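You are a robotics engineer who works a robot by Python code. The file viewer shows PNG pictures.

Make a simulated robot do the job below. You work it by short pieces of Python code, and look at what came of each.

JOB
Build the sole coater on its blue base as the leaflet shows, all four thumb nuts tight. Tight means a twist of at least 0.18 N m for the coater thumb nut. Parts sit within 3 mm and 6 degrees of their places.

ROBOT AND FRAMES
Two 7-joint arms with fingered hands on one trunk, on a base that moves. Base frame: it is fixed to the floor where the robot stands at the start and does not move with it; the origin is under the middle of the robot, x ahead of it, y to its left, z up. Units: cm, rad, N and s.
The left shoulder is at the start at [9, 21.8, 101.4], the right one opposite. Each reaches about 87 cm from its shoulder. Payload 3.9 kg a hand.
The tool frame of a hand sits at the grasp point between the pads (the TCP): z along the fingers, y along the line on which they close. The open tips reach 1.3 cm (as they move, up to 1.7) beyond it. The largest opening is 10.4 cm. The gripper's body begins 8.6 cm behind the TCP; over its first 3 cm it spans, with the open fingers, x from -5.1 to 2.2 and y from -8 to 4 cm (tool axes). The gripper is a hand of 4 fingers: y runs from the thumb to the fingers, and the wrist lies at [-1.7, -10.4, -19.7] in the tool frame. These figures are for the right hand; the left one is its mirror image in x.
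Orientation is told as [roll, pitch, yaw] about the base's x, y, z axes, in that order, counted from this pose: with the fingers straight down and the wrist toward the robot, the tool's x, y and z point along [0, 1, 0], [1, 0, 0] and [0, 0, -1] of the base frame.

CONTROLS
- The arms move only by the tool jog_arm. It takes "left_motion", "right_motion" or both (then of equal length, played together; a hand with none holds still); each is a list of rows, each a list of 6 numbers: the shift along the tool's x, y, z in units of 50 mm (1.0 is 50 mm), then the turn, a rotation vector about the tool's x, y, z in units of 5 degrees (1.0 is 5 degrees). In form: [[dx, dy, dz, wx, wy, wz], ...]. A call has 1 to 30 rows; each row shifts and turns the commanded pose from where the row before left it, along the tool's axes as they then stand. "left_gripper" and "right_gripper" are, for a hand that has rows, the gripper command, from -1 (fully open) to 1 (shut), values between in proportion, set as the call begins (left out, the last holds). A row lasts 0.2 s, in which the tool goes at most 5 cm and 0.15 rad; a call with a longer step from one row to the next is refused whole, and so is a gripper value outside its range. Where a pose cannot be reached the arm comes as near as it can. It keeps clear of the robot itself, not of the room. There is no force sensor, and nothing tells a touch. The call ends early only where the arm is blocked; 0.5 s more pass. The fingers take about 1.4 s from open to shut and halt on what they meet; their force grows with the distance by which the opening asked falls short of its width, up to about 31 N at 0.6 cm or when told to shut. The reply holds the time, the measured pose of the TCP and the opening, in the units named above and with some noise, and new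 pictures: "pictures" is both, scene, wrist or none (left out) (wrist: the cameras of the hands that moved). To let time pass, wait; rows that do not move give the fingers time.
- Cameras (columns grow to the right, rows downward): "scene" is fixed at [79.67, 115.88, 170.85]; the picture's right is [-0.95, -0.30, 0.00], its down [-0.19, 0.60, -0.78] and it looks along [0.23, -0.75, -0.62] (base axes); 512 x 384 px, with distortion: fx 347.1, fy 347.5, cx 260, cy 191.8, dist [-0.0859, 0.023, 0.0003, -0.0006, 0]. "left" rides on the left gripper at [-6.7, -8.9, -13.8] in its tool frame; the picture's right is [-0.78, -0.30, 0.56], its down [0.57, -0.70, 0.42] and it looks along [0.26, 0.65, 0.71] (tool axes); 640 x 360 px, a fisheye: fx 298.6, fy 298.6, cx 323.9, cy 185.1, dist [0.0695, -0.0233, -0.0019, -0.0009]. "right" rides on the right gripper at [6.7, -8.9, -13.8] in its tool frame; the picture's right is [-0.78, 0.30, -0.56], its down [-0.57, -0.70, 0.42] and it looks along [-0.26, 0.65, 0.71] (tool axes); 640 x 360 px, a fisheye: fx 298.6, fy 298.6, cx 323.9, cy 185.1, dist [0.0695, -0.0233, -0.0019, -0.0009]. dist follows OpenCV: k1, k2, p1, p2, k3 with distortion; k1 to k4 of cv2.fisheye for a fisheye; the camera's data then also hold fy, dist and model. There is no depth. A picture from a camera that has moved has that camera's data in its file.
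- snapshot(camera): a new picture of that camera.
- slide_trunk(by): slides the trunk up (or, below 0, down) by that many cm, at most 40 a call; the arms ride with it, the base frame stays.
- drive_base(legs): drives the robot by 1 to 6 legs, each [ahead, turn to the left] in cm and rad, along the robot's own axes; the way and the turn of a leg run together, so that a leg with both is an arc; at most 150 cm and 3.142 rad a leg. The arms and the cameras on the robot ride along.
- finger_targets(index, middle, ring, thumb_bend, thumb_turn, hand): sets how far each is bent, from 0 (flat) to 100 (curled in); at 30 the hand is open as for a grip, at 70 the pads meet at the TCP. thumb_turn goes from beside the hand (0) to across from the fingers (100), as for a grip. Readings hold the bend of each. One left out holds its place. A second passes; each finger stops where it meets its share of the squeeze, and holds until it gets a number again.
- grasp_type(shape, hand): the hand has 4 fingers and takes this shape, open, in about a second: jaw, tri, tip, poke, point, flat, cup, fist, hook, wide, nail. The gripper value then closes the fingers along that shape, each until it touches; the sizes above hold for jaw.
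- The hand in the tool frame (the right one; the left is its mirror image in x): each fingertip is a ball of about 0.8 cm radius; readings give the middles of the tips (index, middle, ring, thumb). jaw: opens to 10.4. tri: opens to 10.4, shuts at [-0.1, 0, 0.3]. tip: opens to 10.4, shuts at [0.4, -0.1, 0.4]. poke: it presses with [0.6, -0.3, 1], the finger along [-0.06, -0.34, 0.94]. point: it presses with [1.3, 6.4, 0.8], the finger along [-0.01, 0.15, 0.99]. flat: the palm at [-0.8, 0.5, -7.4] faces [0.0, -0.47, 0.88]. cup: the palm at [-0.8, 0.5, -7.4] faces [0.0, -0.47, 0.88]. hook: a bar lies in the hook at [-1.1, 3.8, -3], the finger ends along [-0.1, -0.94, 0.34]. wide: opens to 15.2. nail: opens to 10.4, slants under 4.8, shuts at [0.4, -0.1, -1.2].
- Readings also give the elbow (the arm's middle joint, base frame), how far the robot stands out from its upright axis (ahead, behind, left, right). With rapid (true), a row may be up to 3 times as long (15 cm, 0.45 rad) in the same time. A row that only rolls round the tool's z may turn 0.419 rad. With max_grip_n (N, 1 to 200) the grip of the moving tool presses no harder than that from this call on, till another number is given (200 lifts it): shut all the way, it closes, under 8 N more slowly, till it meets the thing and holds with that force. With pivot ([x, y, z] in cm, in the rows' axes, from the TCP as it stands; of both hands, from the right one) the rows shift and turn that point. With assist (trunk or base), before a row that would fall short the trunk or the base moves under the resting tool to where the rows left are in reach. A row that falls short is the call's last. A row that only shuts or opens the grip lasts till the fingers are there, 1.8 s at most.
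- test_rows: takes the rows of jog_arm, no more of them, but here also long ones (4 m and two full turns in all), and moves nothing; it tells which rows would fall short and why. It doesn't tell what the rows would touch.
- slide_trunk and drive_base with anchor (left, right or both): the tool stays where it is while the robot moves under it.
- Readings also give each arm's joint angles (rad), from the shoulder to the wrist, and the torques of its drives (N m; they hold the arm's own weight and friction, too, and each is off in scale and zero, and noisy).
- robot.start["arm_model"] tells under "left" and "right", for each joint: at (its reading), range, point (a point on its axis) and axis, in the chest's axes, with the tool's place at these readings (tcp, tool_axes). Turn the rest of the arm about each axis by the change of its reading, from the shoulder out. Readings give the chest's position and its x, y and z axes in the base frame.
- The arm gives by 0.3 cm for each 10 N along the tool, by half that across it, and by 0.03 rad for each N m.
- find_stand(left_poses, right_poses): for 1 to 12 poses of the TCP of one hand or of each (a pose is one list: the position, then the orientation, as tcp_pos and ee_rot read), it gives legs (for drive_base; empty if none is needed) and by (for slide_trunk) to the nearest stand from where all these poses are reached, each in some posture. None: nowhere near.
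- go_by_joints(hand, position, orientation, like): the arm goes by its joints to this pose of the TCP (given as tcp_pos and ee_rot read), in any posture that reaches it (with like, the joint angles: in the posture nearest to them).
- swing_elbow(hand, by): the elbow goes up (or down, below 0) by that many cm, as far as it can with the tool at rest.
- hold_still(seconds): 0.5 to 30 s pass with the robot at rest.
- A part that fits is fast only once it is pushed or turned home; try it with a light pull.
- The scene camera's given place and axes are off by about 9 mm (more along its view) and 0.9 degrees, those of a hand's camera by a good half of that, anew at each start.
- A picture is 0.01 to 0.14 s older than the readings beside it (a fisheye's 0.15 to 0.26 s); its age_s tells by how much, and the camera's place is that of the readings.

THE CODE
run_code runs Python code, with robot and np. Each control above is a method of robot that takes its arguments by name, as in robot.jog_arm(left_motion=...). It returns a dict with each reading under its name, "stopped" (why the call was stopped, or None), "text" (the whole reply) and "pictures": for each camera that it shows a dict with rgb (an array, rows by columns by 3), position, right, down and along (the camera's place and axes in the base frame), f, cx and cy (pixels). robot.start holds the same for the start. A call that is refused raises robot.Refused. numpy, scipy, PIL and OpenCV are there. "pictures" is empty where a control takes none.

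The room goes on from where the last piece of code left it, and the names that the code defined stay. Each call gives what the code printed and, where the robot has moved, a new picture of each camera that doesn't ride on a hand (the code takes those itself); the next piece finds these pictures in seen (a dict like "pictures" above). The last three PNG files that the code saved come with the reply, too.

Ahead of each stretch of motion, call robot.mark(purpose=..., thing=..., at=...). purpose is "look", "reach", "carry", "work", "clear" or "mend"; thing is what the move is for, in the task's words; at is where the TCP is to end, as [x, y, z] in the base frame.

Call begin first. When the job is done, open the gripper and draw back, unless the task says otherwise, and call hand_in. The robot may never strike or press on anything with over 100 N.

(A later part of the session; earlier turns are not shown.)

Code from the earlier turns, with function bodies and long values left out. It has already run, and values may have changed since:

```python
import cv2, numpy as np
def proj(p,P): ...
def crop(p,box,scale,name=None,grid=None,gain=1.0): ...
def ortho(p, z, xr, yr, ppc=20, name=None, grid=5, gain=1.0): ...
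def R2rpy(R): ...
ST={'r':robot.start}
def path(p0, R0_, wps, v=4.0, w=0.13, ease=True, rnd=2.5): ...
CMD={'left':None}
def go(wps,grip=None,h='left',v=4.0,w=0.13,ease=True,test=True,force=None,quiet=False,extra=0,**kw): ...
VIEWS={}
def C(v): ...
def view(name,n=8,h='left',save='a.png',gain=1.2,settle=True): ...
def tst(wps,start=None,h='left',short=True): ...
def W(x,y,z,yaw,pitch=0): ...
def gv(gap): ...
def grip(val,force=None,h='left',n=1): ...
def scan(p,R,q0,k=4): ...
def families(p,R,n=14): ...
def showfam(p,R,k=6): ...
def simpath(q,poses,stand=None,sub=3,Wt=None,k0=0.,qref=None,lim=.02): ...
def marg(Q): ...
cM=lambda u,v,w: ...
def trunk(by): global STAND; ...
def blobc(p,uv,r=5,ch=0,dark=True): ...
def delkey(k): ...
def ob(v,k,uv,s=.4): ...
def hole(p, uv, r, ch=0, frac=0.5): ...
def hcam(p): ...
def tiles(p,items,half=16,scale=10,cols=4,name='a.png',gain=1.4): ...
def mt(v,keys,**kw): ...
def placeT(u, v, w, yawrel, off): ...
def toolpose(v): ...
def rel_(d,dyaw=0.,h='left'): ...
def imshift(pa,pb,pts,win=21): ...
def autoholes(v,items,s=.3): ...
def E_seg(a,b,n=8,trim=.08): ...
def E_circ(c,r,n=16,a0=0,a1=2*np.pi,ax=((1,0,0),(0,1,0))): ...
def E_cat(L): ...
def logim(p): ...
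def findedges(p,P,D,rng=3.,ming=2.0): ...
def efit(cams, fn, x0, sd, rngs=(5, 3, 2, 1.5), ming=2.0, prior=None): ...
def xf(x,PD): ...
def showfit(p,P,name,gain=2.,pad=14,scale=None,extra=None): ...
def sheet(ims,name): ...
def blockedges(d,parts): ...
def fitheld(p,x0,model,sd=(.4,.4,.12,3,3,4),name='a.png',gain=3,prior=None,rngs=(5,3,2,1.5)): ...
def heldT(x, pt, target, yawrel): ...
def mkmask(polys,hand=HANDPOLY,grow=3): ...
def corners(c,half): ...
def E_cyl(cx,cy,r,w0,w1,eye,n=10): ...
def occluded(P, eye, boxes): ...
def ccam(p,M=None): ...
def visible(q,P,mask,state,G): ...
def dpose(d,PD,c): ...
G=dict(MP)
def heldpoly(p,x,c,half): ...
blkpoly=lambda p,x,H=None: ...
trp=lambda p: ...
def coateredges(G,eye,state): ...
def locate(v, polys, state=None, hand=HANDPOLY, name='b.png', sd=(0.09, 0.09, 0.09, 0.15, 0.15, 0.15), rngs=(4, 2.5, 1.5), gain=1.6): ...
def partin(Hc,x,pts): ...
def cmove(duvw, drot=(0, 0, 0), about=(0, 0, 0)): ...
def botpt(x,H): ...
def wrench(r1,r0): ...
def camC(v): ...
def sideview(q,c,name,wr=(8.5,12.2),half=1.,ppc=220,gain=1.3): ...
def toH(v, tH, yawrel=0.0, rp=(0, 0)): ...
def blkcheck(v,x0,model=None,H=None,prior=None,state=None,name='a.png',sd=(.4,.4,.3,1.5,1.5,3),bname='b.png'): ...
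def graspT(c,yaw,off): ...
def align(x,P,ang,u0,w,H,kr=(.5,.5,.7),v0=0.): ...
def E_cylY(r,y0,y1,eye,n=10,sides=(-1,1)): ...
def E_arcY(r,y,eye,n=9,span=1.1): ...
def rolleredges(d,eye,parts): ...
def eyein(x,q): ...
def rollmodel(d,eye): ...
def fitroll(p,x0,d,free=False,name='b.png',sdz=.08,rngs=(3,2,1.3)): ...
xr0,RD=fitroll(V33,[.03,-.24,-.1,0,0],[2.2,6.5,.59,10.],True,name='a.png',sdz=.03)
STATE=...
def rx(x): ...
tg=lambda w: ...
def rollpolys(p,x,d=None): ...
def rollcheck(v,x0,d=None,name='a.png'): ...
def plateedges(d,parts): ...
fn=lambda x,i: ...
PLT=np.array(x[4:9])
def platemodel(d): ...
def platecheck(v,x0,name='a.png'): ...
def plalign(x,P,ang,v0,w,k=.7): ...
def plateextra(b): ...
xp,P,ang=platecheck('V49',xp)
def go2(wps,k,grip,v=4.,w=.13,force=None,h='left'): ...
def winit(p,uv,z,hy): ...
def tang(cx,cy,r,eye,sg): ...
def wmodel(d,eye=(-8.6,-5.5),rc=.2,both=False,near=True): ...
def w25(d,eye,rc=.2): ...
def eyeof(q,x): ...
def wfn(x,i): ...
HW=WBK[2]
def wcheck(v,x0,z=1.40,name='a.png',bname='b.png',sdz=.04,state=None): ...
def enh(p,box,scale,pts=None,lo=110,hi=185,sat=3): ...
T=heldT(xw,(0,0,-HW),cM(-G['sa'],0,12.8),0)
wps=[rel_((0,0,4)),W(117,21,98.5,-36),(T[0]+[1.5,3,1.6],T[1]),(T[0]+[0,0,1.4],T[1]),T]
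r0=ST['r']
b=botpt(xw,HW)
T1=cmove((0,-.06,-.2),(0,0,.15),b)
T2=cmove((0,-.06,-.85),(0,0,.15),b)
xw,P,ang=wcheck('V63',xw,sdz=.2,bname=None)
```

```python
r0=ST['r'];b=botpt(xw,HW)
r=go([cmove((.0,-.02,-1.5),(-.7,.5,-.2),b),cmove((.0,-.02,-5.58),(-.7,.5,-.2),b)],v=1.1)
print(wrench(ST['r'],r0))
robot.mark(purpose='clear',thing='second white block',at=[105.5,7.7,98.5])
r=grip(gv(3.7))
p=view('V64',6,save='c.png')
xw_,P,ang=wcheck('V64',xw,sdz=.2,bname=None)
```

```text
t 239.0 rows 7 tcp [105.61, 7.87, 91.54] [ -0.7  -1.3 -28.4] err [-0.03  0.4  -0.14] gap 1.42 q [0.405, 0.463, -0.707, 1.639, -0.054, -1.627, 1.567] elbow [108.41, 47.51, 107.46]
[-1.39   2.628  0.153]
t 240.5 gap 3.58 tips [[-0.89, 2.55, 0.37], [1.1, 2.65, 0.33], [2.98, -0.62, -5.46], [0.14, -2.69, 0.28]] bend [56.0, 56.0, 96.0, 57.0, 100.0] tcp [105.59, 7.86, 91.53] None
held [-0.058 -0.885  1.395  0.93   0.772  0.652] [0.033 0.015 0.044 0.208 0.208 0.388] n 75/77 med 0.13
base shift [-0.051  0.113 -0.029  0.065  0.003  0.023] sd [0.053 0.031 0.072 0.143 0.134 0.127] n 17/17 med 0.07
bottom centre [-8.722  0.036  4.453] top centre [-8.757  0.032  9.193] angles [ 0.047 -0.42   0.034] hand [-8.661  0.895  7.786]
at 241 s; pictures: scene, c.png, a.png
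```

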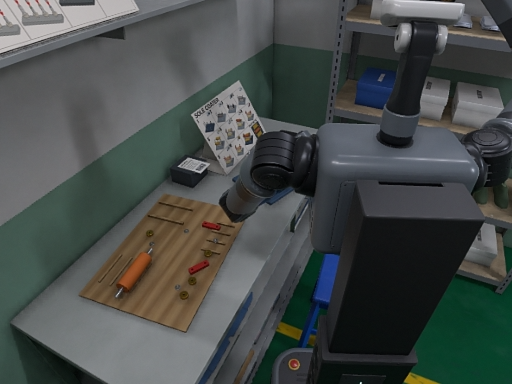

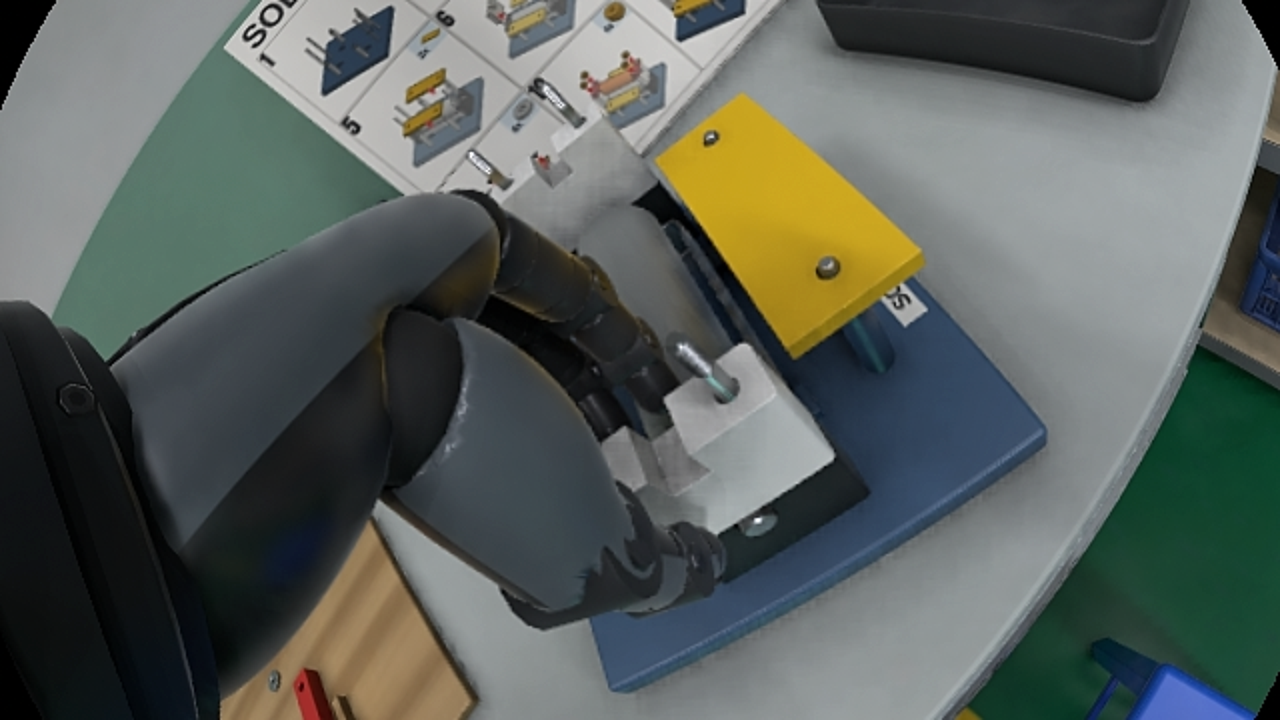

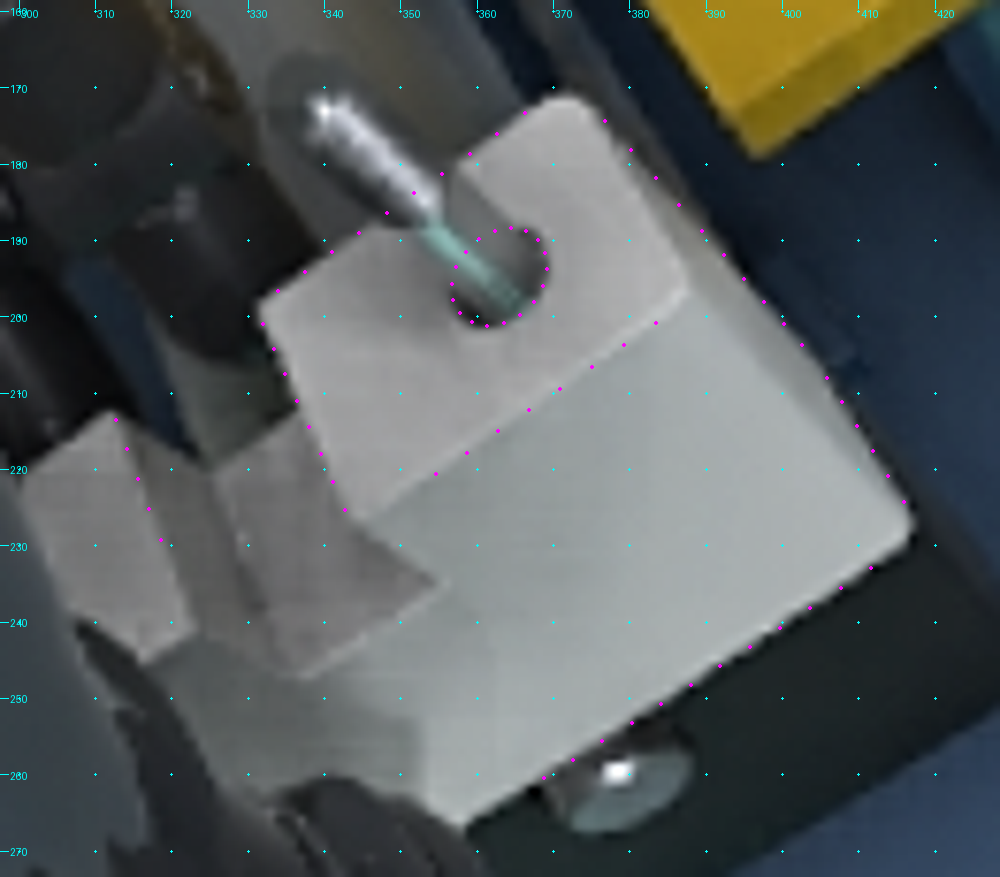

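```python
STATE['boxes'].append(((-G['sa'],0,6.85),(1.1,3.5,2.45)));STATE[('stud',-1)]=9.3
print(RD)
for v in ['V32','V33','V34','V35','V36']: print(v,VIEWS[v]['cmd'][0].round(2),np.degrees(R2rpy(VIEWS[v]['cmd'][1])).round(1),VIEWS[v]['read']['left_finger_gap'],VIEWS[v]['read']['left_shape'],VIEWS[v]['read']['left_elbow'])
wps=[W(112,20,98.3,-24),W(131,48,96,-8),W(138.2,63.35,93,-.5),W(138.2,63.35,90.5,-.5)]
print(tst([rel_((0,0,6.8))]+wps+[W(138.2,63.35,85.45,-.5)]))
Q=simpath(np.array(ST['r']['left_joint angles']),path(*CMD['left'],[rel_((0,0,6.8))]+wps+[W(138.2,63.35,85.45,-.5)],4,.13))[0];print(marg(Q),Q[-1])
crop(VIEWS['V32'],(0,0,640,360),2,'a.png',None,1.2)
```

```text
[2.191 6.474 0.59  9.902]
V32 [145.8  63.6  91. ] [0. 0. 0.] 5.72 tri [104.44, 81.44, 114.99]
V33 [145.75  63.35  85.45] [ 0.   0.  -0.5] 3.81 tri [104.39, 79.61, 112.5]
V34 [145.75  63.35  91.45] [ 0.   0.  -0.5] 3.16 tri [104.56, 81.71, 115.24]
V35 [112.91   2.81  89.93] [  -0.9   -0.  -118.2] 3.14 tri [115.47, 46.02, 114.01]
V36 [112.95   2.64  88.63] [  -0.9   -0.  -118.2] 3.14 tri [115.16, 46.0, 113.56]
ok
(np.float64(0.06944879658383951), np.int64(1)) [-0.964  0.507  0.411  1.892  0.182 -0.817  1.184]
at 241 s; pictures: scene, a.png
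```

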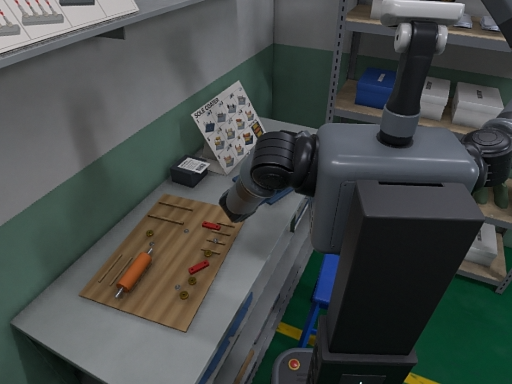

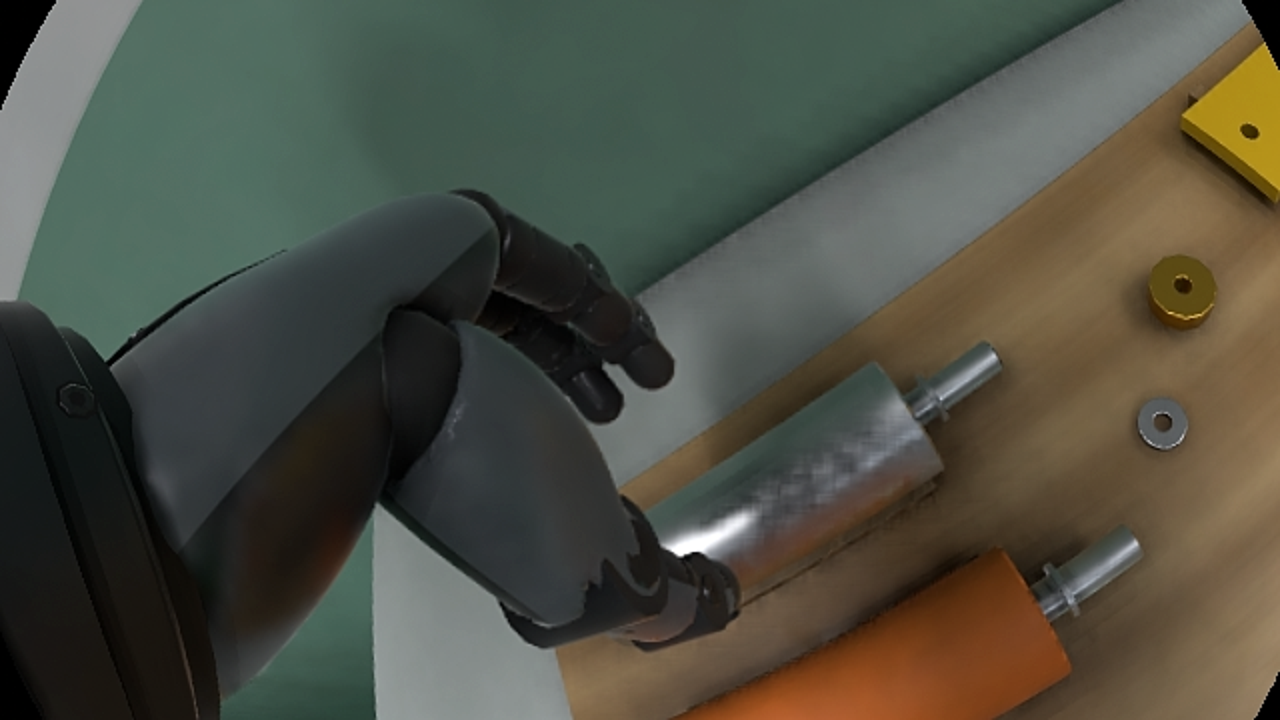

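```python
r=go([rel_((0,0,6.8))],v=3.4)
robot.mark(purpose='reach',thing='orange roller',at=[138.2,63.35,85.4])
r=go(wps,grip=gv(6.2),v=4.2,force=200)
p=view('V65',6)
t,R=toolpose('V65');print(t)
xr,d_=fitroll(p,np.r_[np.array([138.2,63.35,85.18])-t,0,0],RD,free=True,sdz=.03,rngs=(5,3,2,1.3));print(xr[:3]+t)
```

```text
t 242.2 rows 3 tcp [105.56, 7.74, 98.34] [ -0.7  -0.9 -28.8] err [-0.08  0.27 -0.14] gap 3.61 q [0.461, 0.485, -0.641, 1.772, 0.002, -1.782, 1.487] elbow [109.14, 45.89, 108.62]
t 246.2 rows 18 tcp [138.23, 63.33, 90.54] [ 0.2 -0.1 -0.6] err [ 0.03 -0.02  0.04] gap 6.25 q [-0.855, 0.305, 0.632, 2.04, 0.258, -1.023, 0.85] elbow [96.99, 81.94, 112.14]
[138.206  63.337  90.561]
roller [-0.008  0.076 -5.379  0.709  0.293  2.178  6.558  0.593  9.997] [0.018 0.065 0.03  0.73  0.346 0.011 0.086 0.01  0.048] n 59/63 med 0.15
[138.197  63.412  85.181]
at 247 s; pictures: scene, a.png, b.png
```

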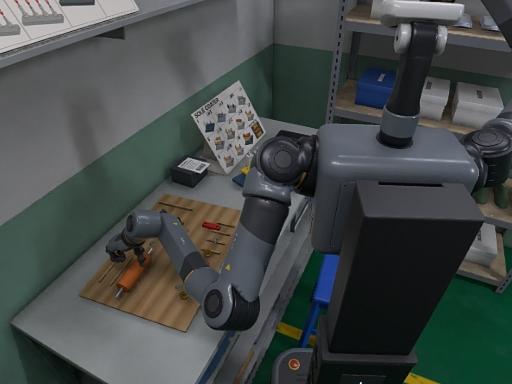

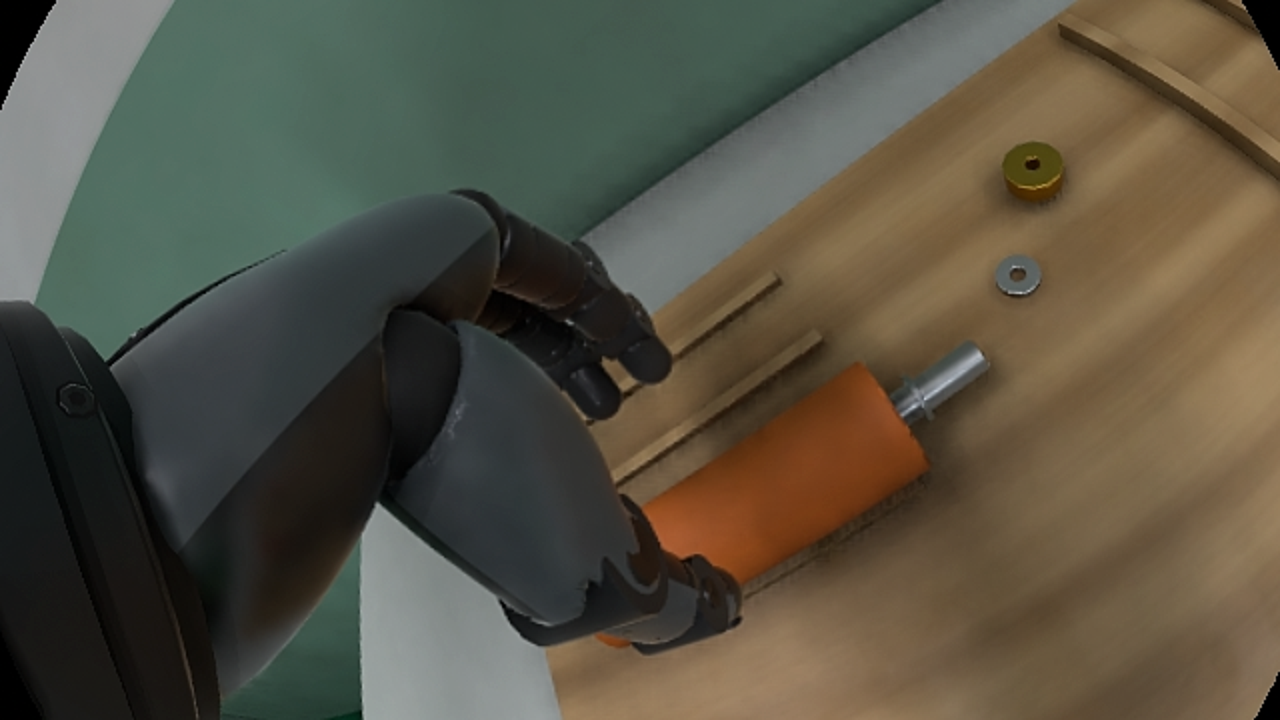

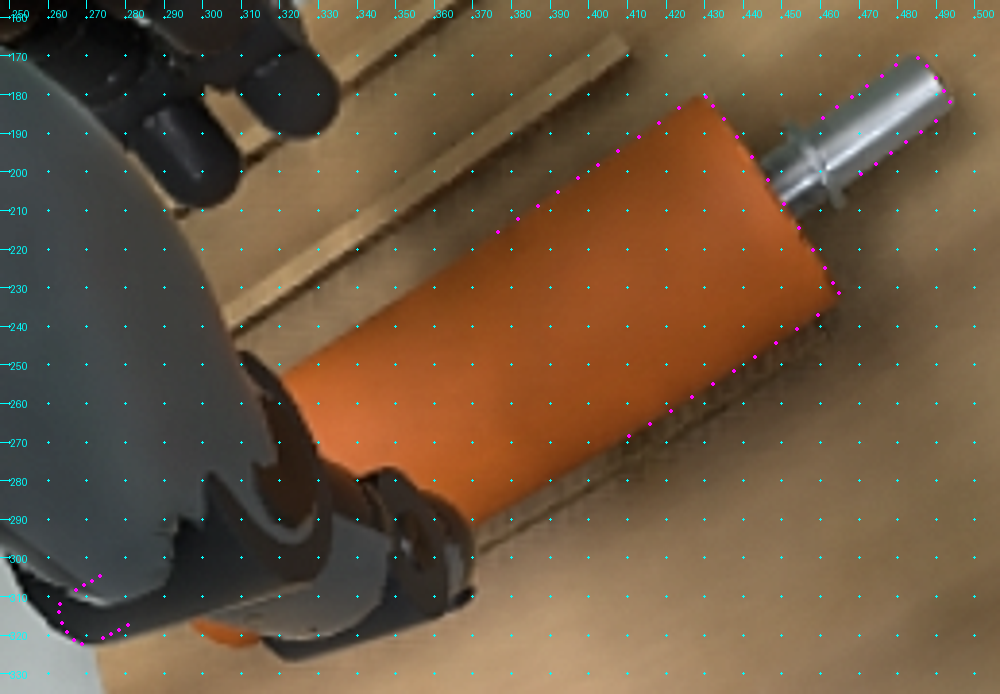

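```python
r=go([W(138.2,63.33,85.42,-.4)],v=1.8)
r=grip(1,force=200)
p=view('V66',6)
t,R=toolpose('V66');print(t)
xr,_=fitroll(p,np.r_[np.array([138.1,63.33,85.18])-t,0,0],RD,sdz=.05,rngs=(5,3,2,1.3))
T=heldT(rx(xr),(0,0,0),cM(0,0,10.4),-90)
wps=[W(138.2,63.33,90,-.5),W(137,44,96.5,-22),W(124,17,100.5,-85),(T[0]+[0,0,5.8],T[1]),T]
print(T[0],tst(wps))
```

```text
t 247.8 rows 4 tcp [138.4, 63.37, 85.38] [ 0.2  0.  -0.6] err [ 0.2   0.04 -0.04] gap 6.25 q [-0.789, 0.271, 0.579, 1.899, 0.178, -0.915, 0.848] elbow [96.69, 80.07, 110.59]
t 249.7 gap 3.32 tips [[-0.9, 2.51, 0.42], [1.15, 2.57, 0.41], [2.98, -0.78, -6.05], [0.0, -2.85, 0.32]] bend [56.0, 57.0, 99.0, 60.0, 100.0] tcp [138.37, 63.35, 85.42] None
[138.344  63.339  85.459]
roller [-0.112  0.017 -0.325  0.334  0.213  2.19   6.474  0.59   9.903] [0.013 0.007 0.02  0.13  0.088 0.001 0.001 0.001 0.001] n 63/63 med 0.15
[112.744   2.789  94.508] ok
at 250 s; pictures: scene, a.png, b.png
```

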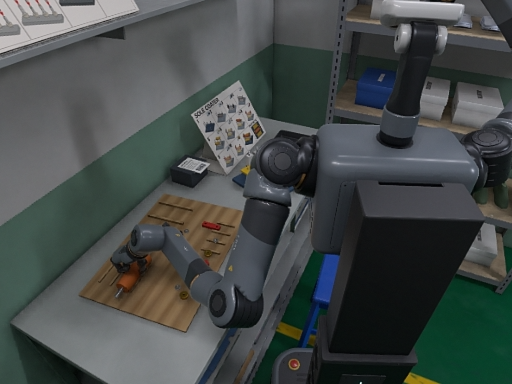

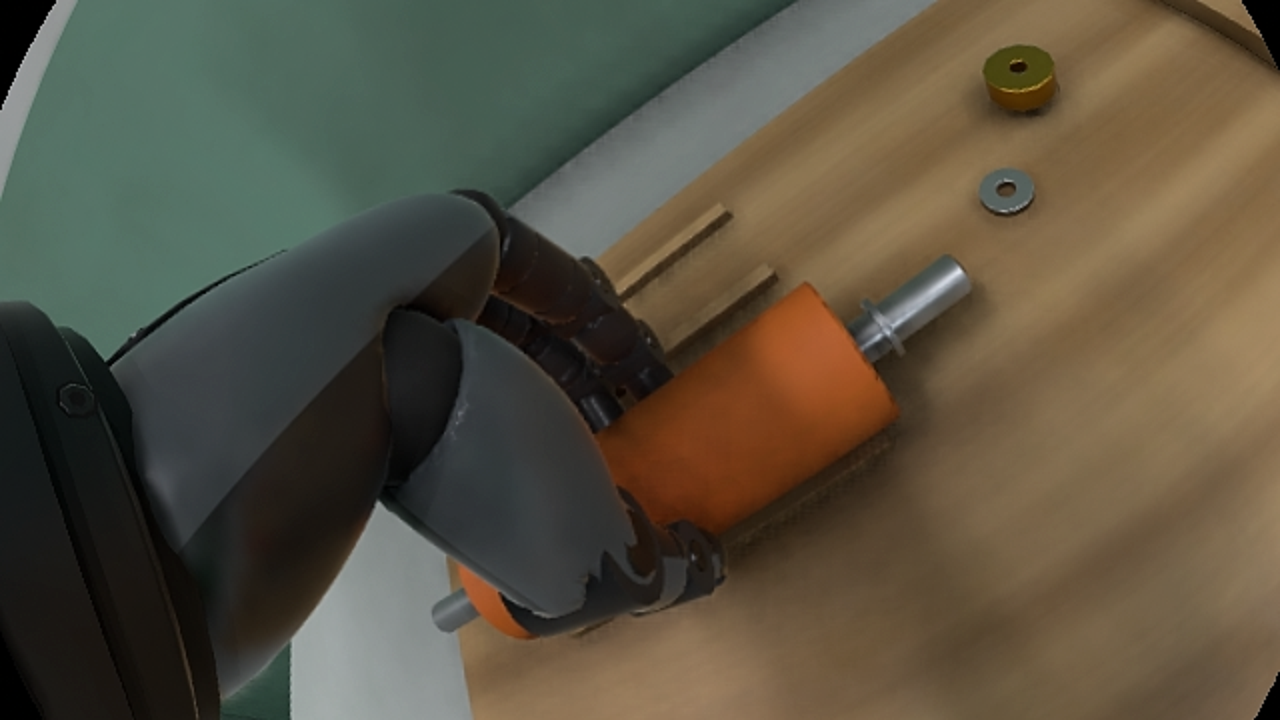

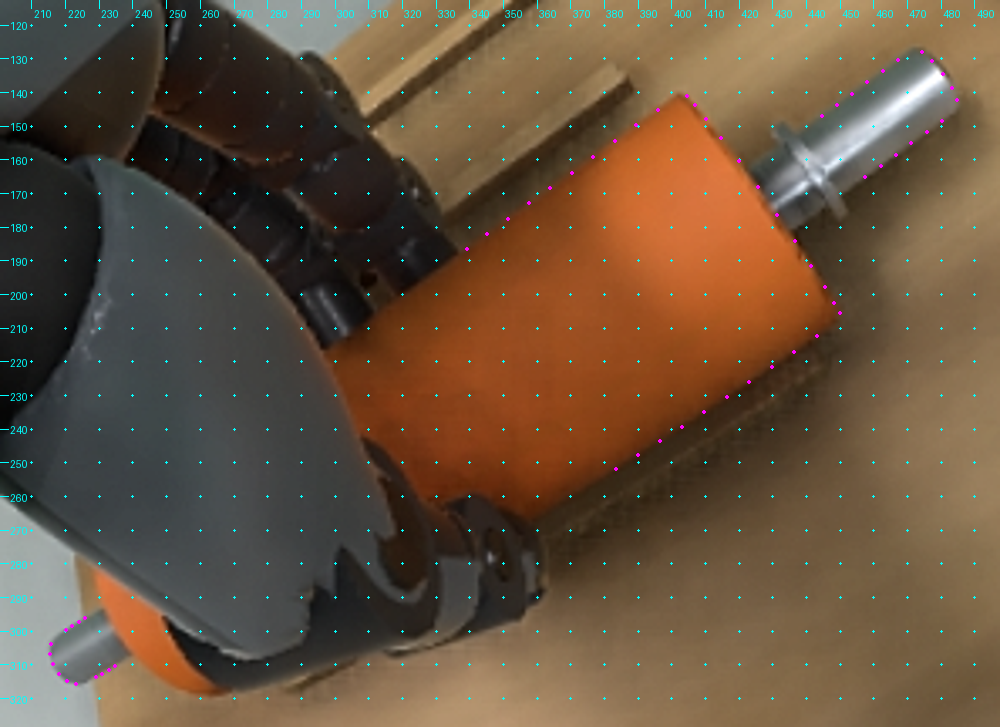

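```python
robot.mark(purpose='carry',thing='orange roller',at=[112.8,2.8,92.6])
r=go(wps,v=4)
p=view('V67',8,save='c.png')
xr,P=rollcheck('V67',xr)
```

```text
t 255.1 rows 22 tcp [112.85, 3.02, 94.36] [  -0.5    0.1 -118.1] err [ 0.11  0.23 -0.15] gap 3.22 q [0.525, 0.719, -0.405, 1.447, 1.101, -1.096, -0.414] elbow [115.24, 46.69, 113.48]
roller [-0.117 -0.022 -0.366  0.185  1.044  2.19   6.474  0.59   9.903] [0.015 0.007 0.022 0.143 0.099 0.001 0.001 0.001 0.001] n 63/63 med 0.11
base shift [ 0.035 -0.05  -0.01  -0.025 -0.023  0.028] sd [0.04  0.034 0.088 0.142 0.141 0.125] n 18/18 med 0.09
axle at near, far block, centre
 [[-8.779  0.162 10.308]
 [ 8.579  0.41  10.238]
 [-0.1    0.286 10.273]] hand [-0.076  0.168 10.638]
at 256 s; pictures: scene, c.png, a.png, b.png
```

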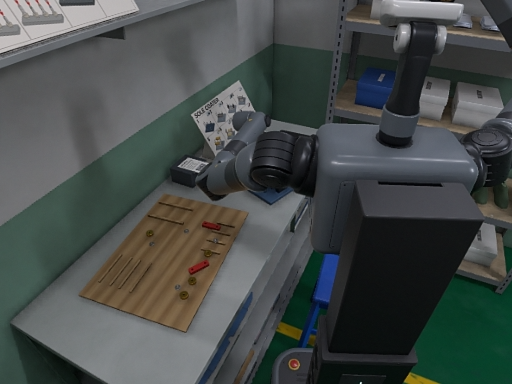

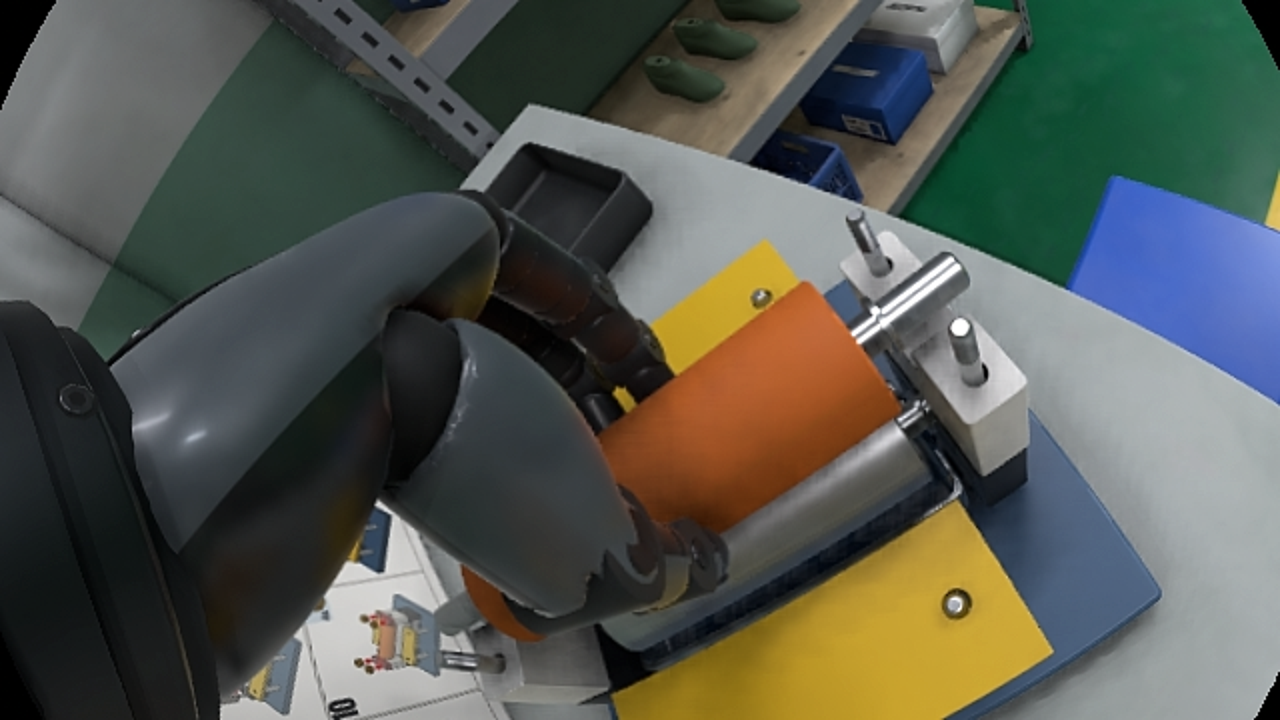

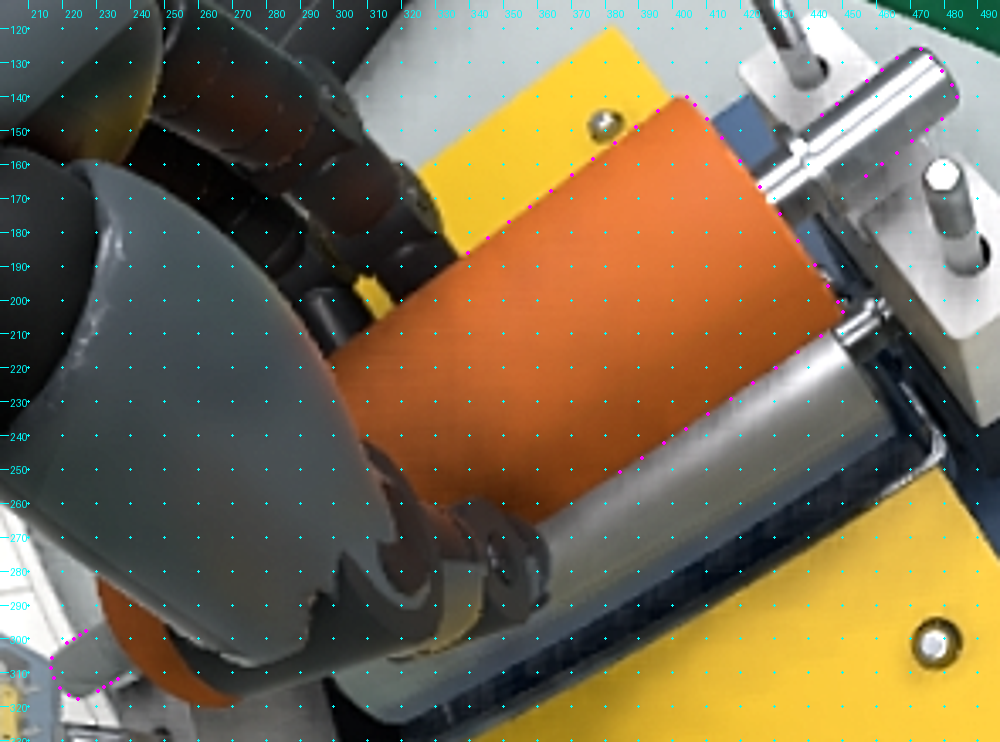

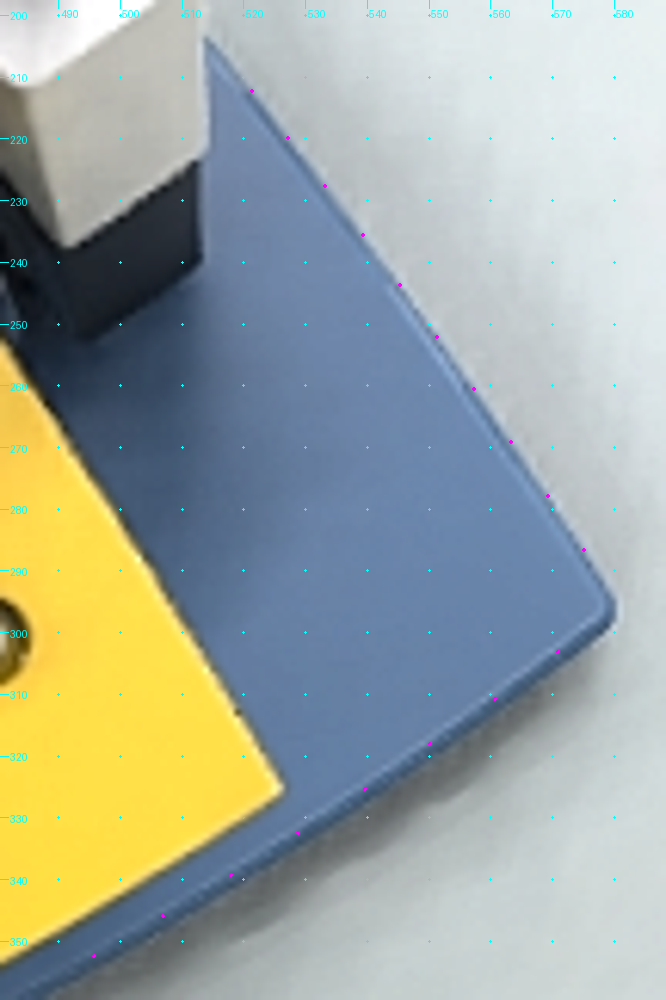

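```python
r0=ST['r'];c=xr[:3]
T1=cmove((.1,-.27,-.25),(0,-.15,-.8),c);T2=cmove((.1,-.27,-.8),(0,-.15,-.8),c)
r=go([T1,T2],v=.3,w=.02)
p=view('V68',8,save=None)
xr,P=rollcheck('V68',xr);print(wrench(ST['r'],r0))
# calibrate the plates as further landmarks
def plateE(b,z,eye):
    uc,vc,yw,top=z;Wd,L_=PLT[0],PLT[1];E=[]
    for s in(-1,1):
        if s*(eye[0]-uc)<L_: E.append(E_seg((s*L_,-Wd,0),(s*L_,Wd,0),8))
        else: E.append(E_seg((s*L_,-Wd,-PLT[2]),(s*L_,Wd,-PLT[2]),8))
        if s*(eye[1]-vc)<Wd: E.append(E_seg((-L_,s*Wd,0),(L_,s*Wd,0),16))
        else: E.append(E_seg((-L_,s*Wd,-PLT[2]),(L_,s*Wd,-PLT[2]),16))
    return xf(np.array([uc,vc,top,0,0,yw]),E_cat(E))
vs=['V48','V49','V53','V54','V55','V61','V62','V67','V68']
held={'V48':None,'V49':None}
PZ={}
for b in(-1,1):
    use=[v for v in vs if not(b==1 and v in('V48','V49'))];cams=[camC(v) for v in use];z0=np.array([0,b*G['pb'],0,6.3]);masks=[]
    for v,q in zip(use,cams):
        if v in('V67','V68'): polys=rollpolys(VIEWS[v],xr)
        elif v in('V48','V49'): polys=[heldpoly(VIEWS[v],xp,(0,0,-.37),(2.7,6.7,.5))]
        else: polys=[heldpoly(VIEWS[v],xw,(0,-.2,-2.4),(1.4,3.8,2.6))]
        st=dict(STATE);st['boxes']=[bx for bx in STATE['boxes'] if abs(bx[0][1])<1]
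        masks.append(visible(q,plateE(b,z0,q['position'])[0],mkmask(polys),st,G))
    def fn(z,i):
        Pp,D=plateE(b,z,cams[i]['position']);return Pp[masks[i]],D[masks[i]]
    keep=[i for i in range(len(cams)) if masks[i].sum()>3];cams=[cams[i] for i in keep];masks=[masks[i] for i in keep]
    z,s_,info=efit(cams,fn,z0,[.2,.2,1,.2],rngs=(3,2,1.3));PZ[b]=z;print(b,z,s_,info)
```

```text
t 256.8 rows 5 tcp [112.68, 2.77, 93.79] [  -0.5    0.2 -118.8] err [-0.02  0.27  0.08] gap 3.22 q [0.532, 0.707, -0.414, 1.419, 1.108, -1.087, -0.44] elbow [114.93, 46.27, 113.25]
roller [-0.118 -0.01  -0.374  0.347  0.839  2.19   6.474  0.59   9.903] [0.014 0.008 0.021 0.137 0.093 0.001 0.001 0.001 0.001] n 63/63 med 0.14
base shift [ 0.015 -0.132 -0.01  -0.068 -0.012  0.043] sd [0.04  0.034 0.088 0.143 0.141 0.127] n 17/17 med 0.09
axle at near, far block, centre
 [[-8.747  0.076  9.647]
 [ 8.613  0.011  9.623]
 [-0.067  0.043  9.635]] hand [-0.056 -0.076 10.008]
[-0.484 -2.175 -0.736]
-1 [ 0.003 -6.5   -0.063  6.328] [0.007 0.004 0.064 0.014] n 258/258 med 0.15
1 [-0.062  6.665 -0.17   6.286] [0.008 0.008 0.134 0.032] n 57/57 med 0.22
at 257 s; pictures: scene, a.png, b.png
```

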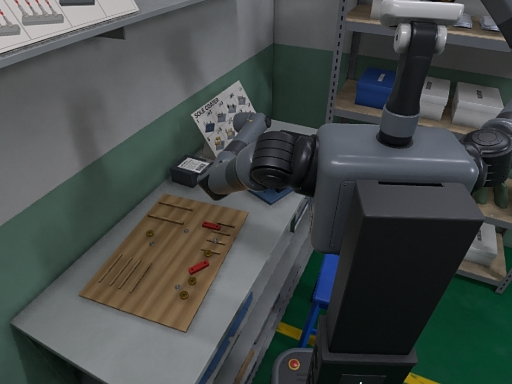

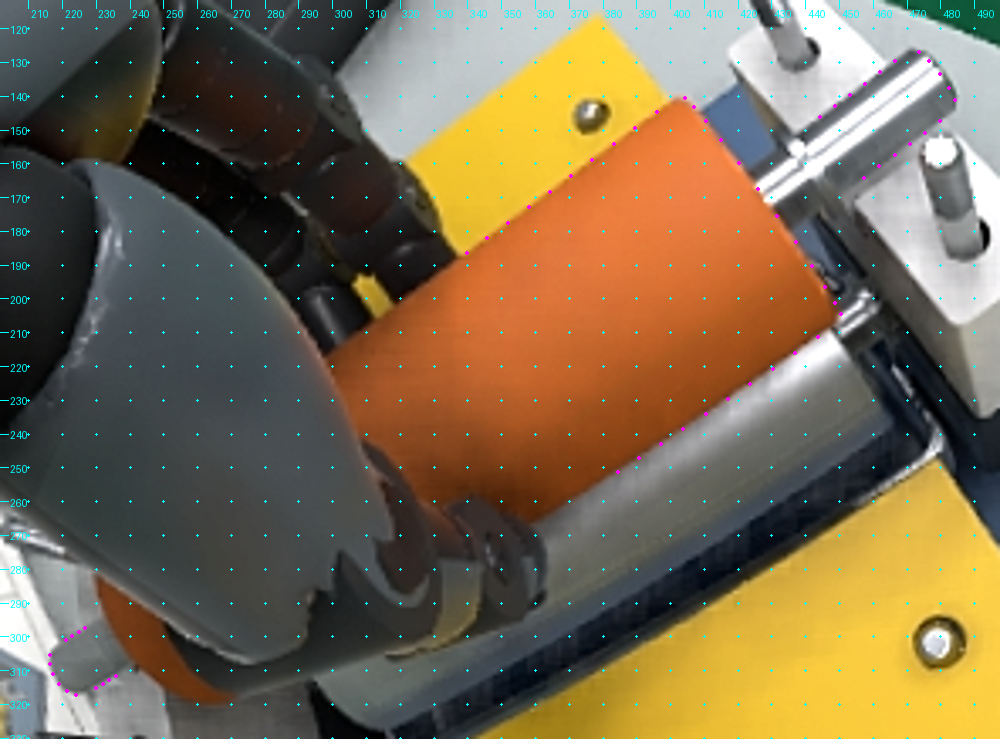

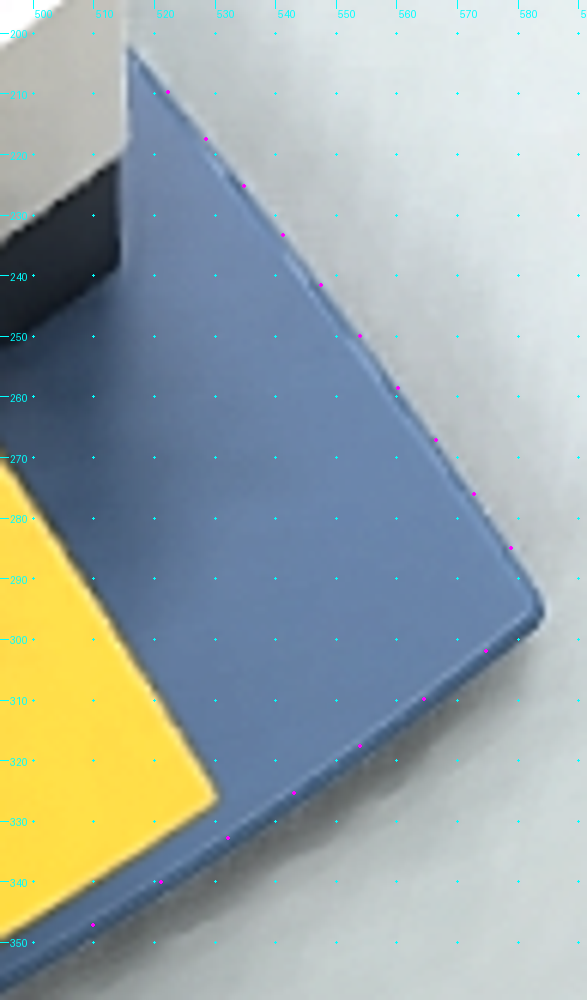

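```python
r0=ST['r']
r=go([cmove((.05,-.03,-.3)),cmove((.05,-.03,-1.12))],v=.3)
p=view('V69',6,save=None)
xr2,P=rollcheck('V69',xr);print(wrench(ST['r'],r0))
```

```text
t 258.7 rows 5 tcp [112.65, 2.72, 92.75] [  -0.3    0.1 -118.7] err [-0.08  0.26  0.16] gap 3.22 q [0.531, 0.695, -0.421, 1.393, 1.105, -1.066, -0.456] elbow [114.68, 46.02, 113.36]
roller [-0.108 -0.014 -0.367  0.816  1.092  2.19   6.474  0.59   9.903] [0.016 0.007 0.022 0.145 0.117 0.001 0.001 0.001 0.001] n 53/63 med 0.15
base shift [-0.009 -0.151 -0.006 -0.069  0.003  0.044] sd [0.039 0.032 0.088 0.144 0.142 0.125] n 17/17 med 0.09
axle at near, far block, centre
 [[-8.766 -0.01   8.519]
 [ 8.593  0.029  8.666]
 [-0.086  0.009  8.593]] hand [-0.073 -0.1    8.959]
[-0.863  0.594 -4.956]
at 259 s; pictures: scene, a.png, b.png
```

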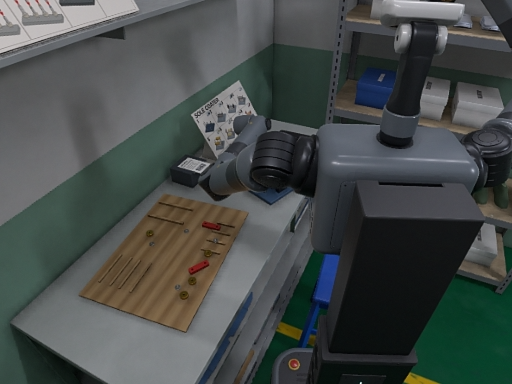

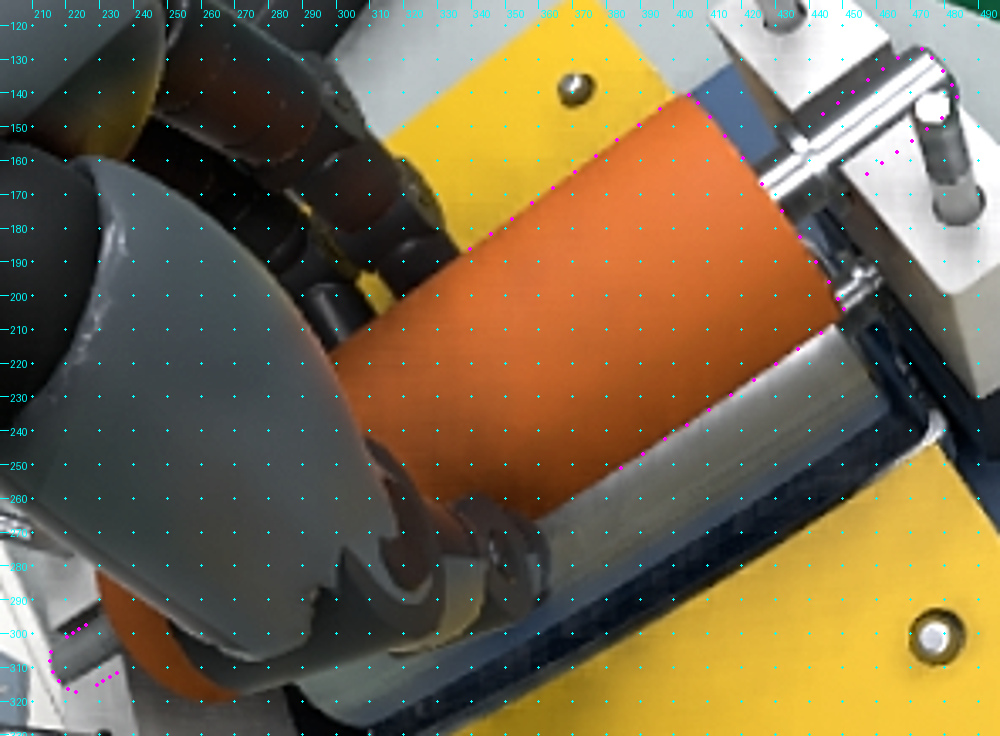

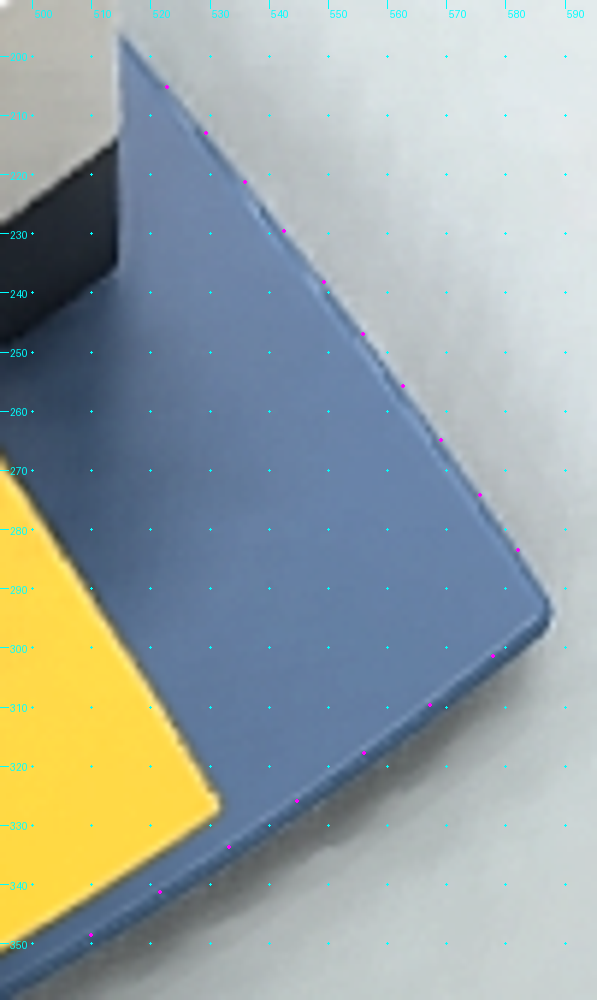

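```python
robot.mark(purpose='clear',thing='orange roller',at=[112.7,2.7,98.5])
r=grip(gv(5.8))
p=view('V70',6,save='c.png')
xr2,P=rollcheck('V70',xr2,name=None)
STATE['boxes']+= [((0,0,8.55),(6.5,2.2,2.2)),((0,0,8.55),(9.95,.9,.9))]
for v in VIEWS:
    if not v.startswith('V'): continue
    q=C(v);X=np.array([[120.5,54.4,84.1],[124.5,35.5,84.1]]);uv=proj(q,X);d=np.linalg.norm(X-q['position'],axis=1)
    ok=(uv[:,0]>10)&(uv[:,0]<630)&(uv[:,1]>10)&(uv[:,1]<350)
    if ok.any(): print(v,uv.round(0).tolist(),d.round(0),ok)
```

```text
t 260.6 gap 5.72 tips [[-0.99, 3.73, 0.43], [1.09, 3.65, 0.37], [3.0, -0.74, -5.54], [-0.05, -3.87, 0.22]] bend [48.0, 48.0, 96.0, 49.0, 99.0] tcp [112.65, 2.8, 92.46] None
roller [-0.162 -0.02  -0.179  0.927  1.309  2.191  6.474  0.59   9.903] [0.017 0.008 0.024 0.157 0.121 0.001 0.001 0.001 0.001] n 52/63 med 0.16
base shift [ 0.006 -0.094 -0.006 -0.042 -0.005  0.025] sd [0.038 0.031 0.087 0.144 0.143 0.124] n 17/17 med 0.07
axle at near, far block, centre
 [[-8.803  0.003  8.445]
 [ 8.556  0.075  8.625]
 [-0.124  0.039  8.535]] hand [-0.106 -0.123  8.713]
V3 [[546.0, 335.0], [679.0, 140.0]] [23. 31.] [ True False]
V4 [[561.0, 292.0], [694.0, 43.0]] [15. 26.] [ True False]
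V5 [[565.0, 290.0], [696.0, 35.0]] [14. 26.] [ True False]
V6 [[545.0, 304.0], [672.0, 109.0]] [22. 31.] [ True False]
V11 [[672.0, 97.0], [492.0, 14.0]] [30. 35.] [False  True]
V13 [[666.0, 116.0], [496.0, 31.0]] [31. 36.] [False  True]
V25 [[539.0, 310.0], [337.0, 175.0]] [20. 27.] [ True  True]
V26 [[540.0, 313.0], [359.0, 190.0]] [23. 30.] [ True  True]
V30 [[95.0, 438.0], [126.0, 344.0]] [56. 44.] [False  True]
V51 [[215.0, 463.0], [292.0, 295.0]] [35. 26.] [False  True]
V52 [[180.0, 468.0], [259.0, 287.0]] [33. 23.] [False  True]
at 261 s; pictures: scene, c.png, b.png
```

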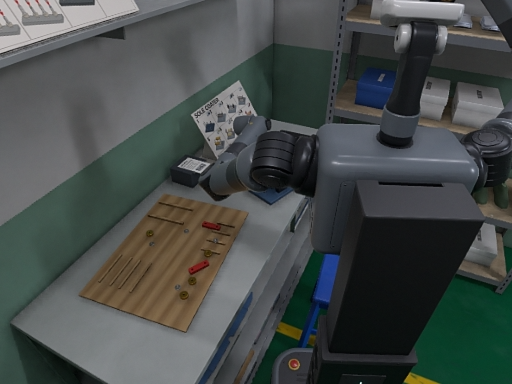

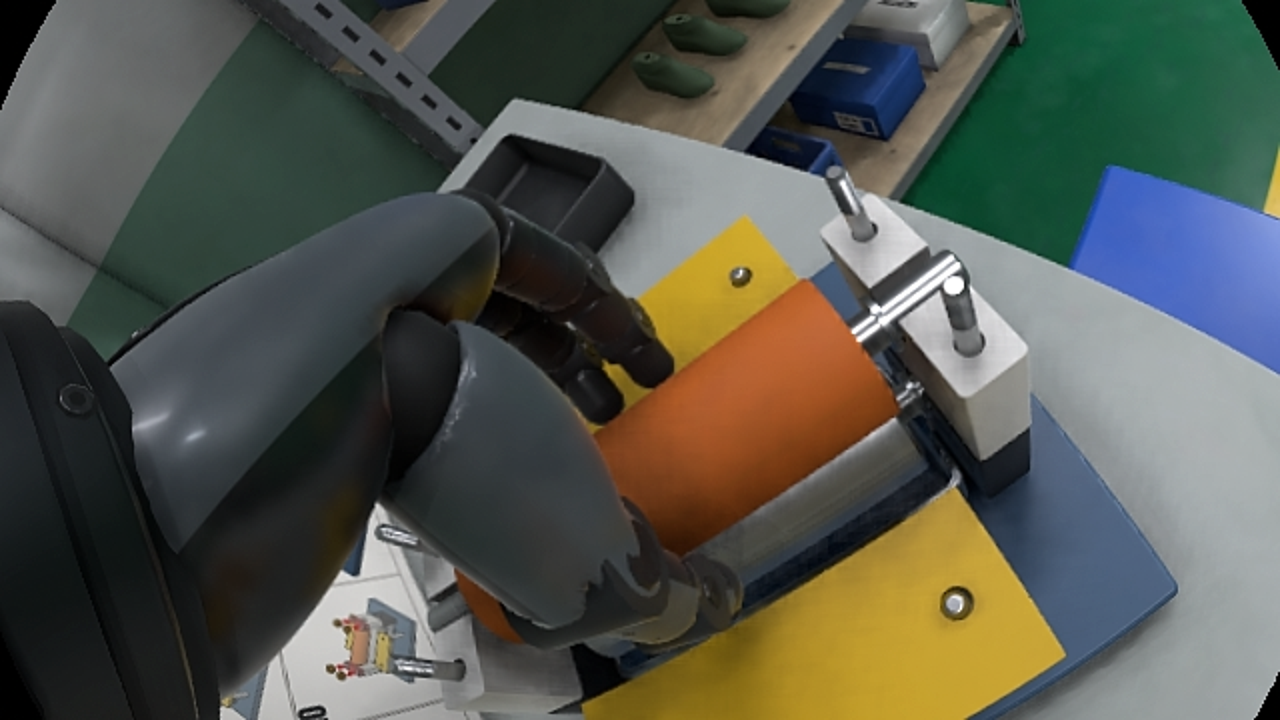

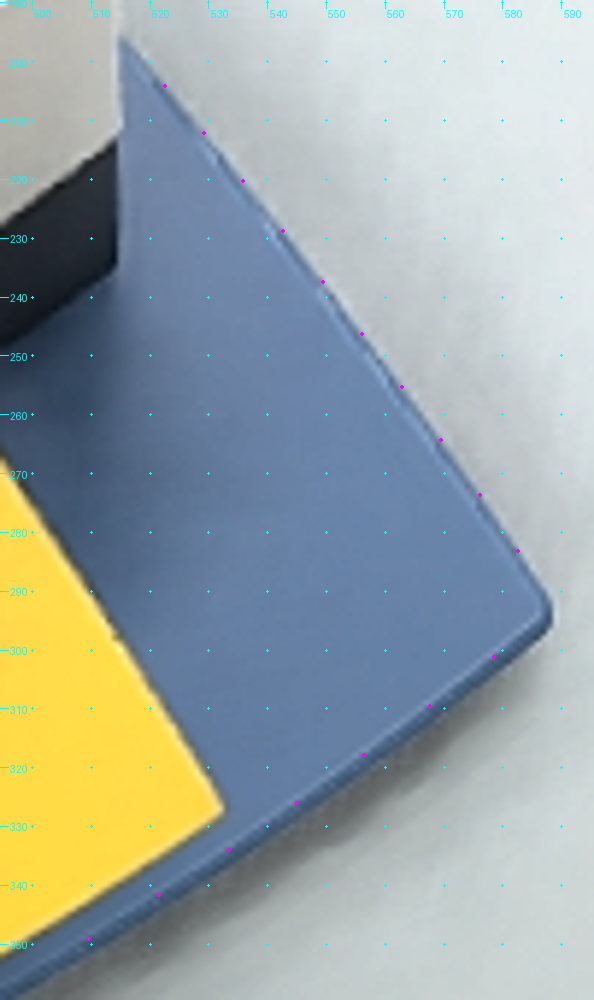

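```python
ims=[ortho(C('V25'),84.08,(113,131),(30,52),36,None,1,1.3),ortho(C('V52'),84.08,(113,131),(30,44),36,None,1,1.3)]
sheet(ims,'a.png')
ims=[ortho(C('V4'),84.08,(113,129),(44,70),36,None,1,1.3)]
sheet(ims,'b.png')
ortho(C('V59'),84.08,(113,131),(30,44),36,'c.png',1,1.3)
```

```text
at 261 s; pictures: a.png, b.png, c.png
```

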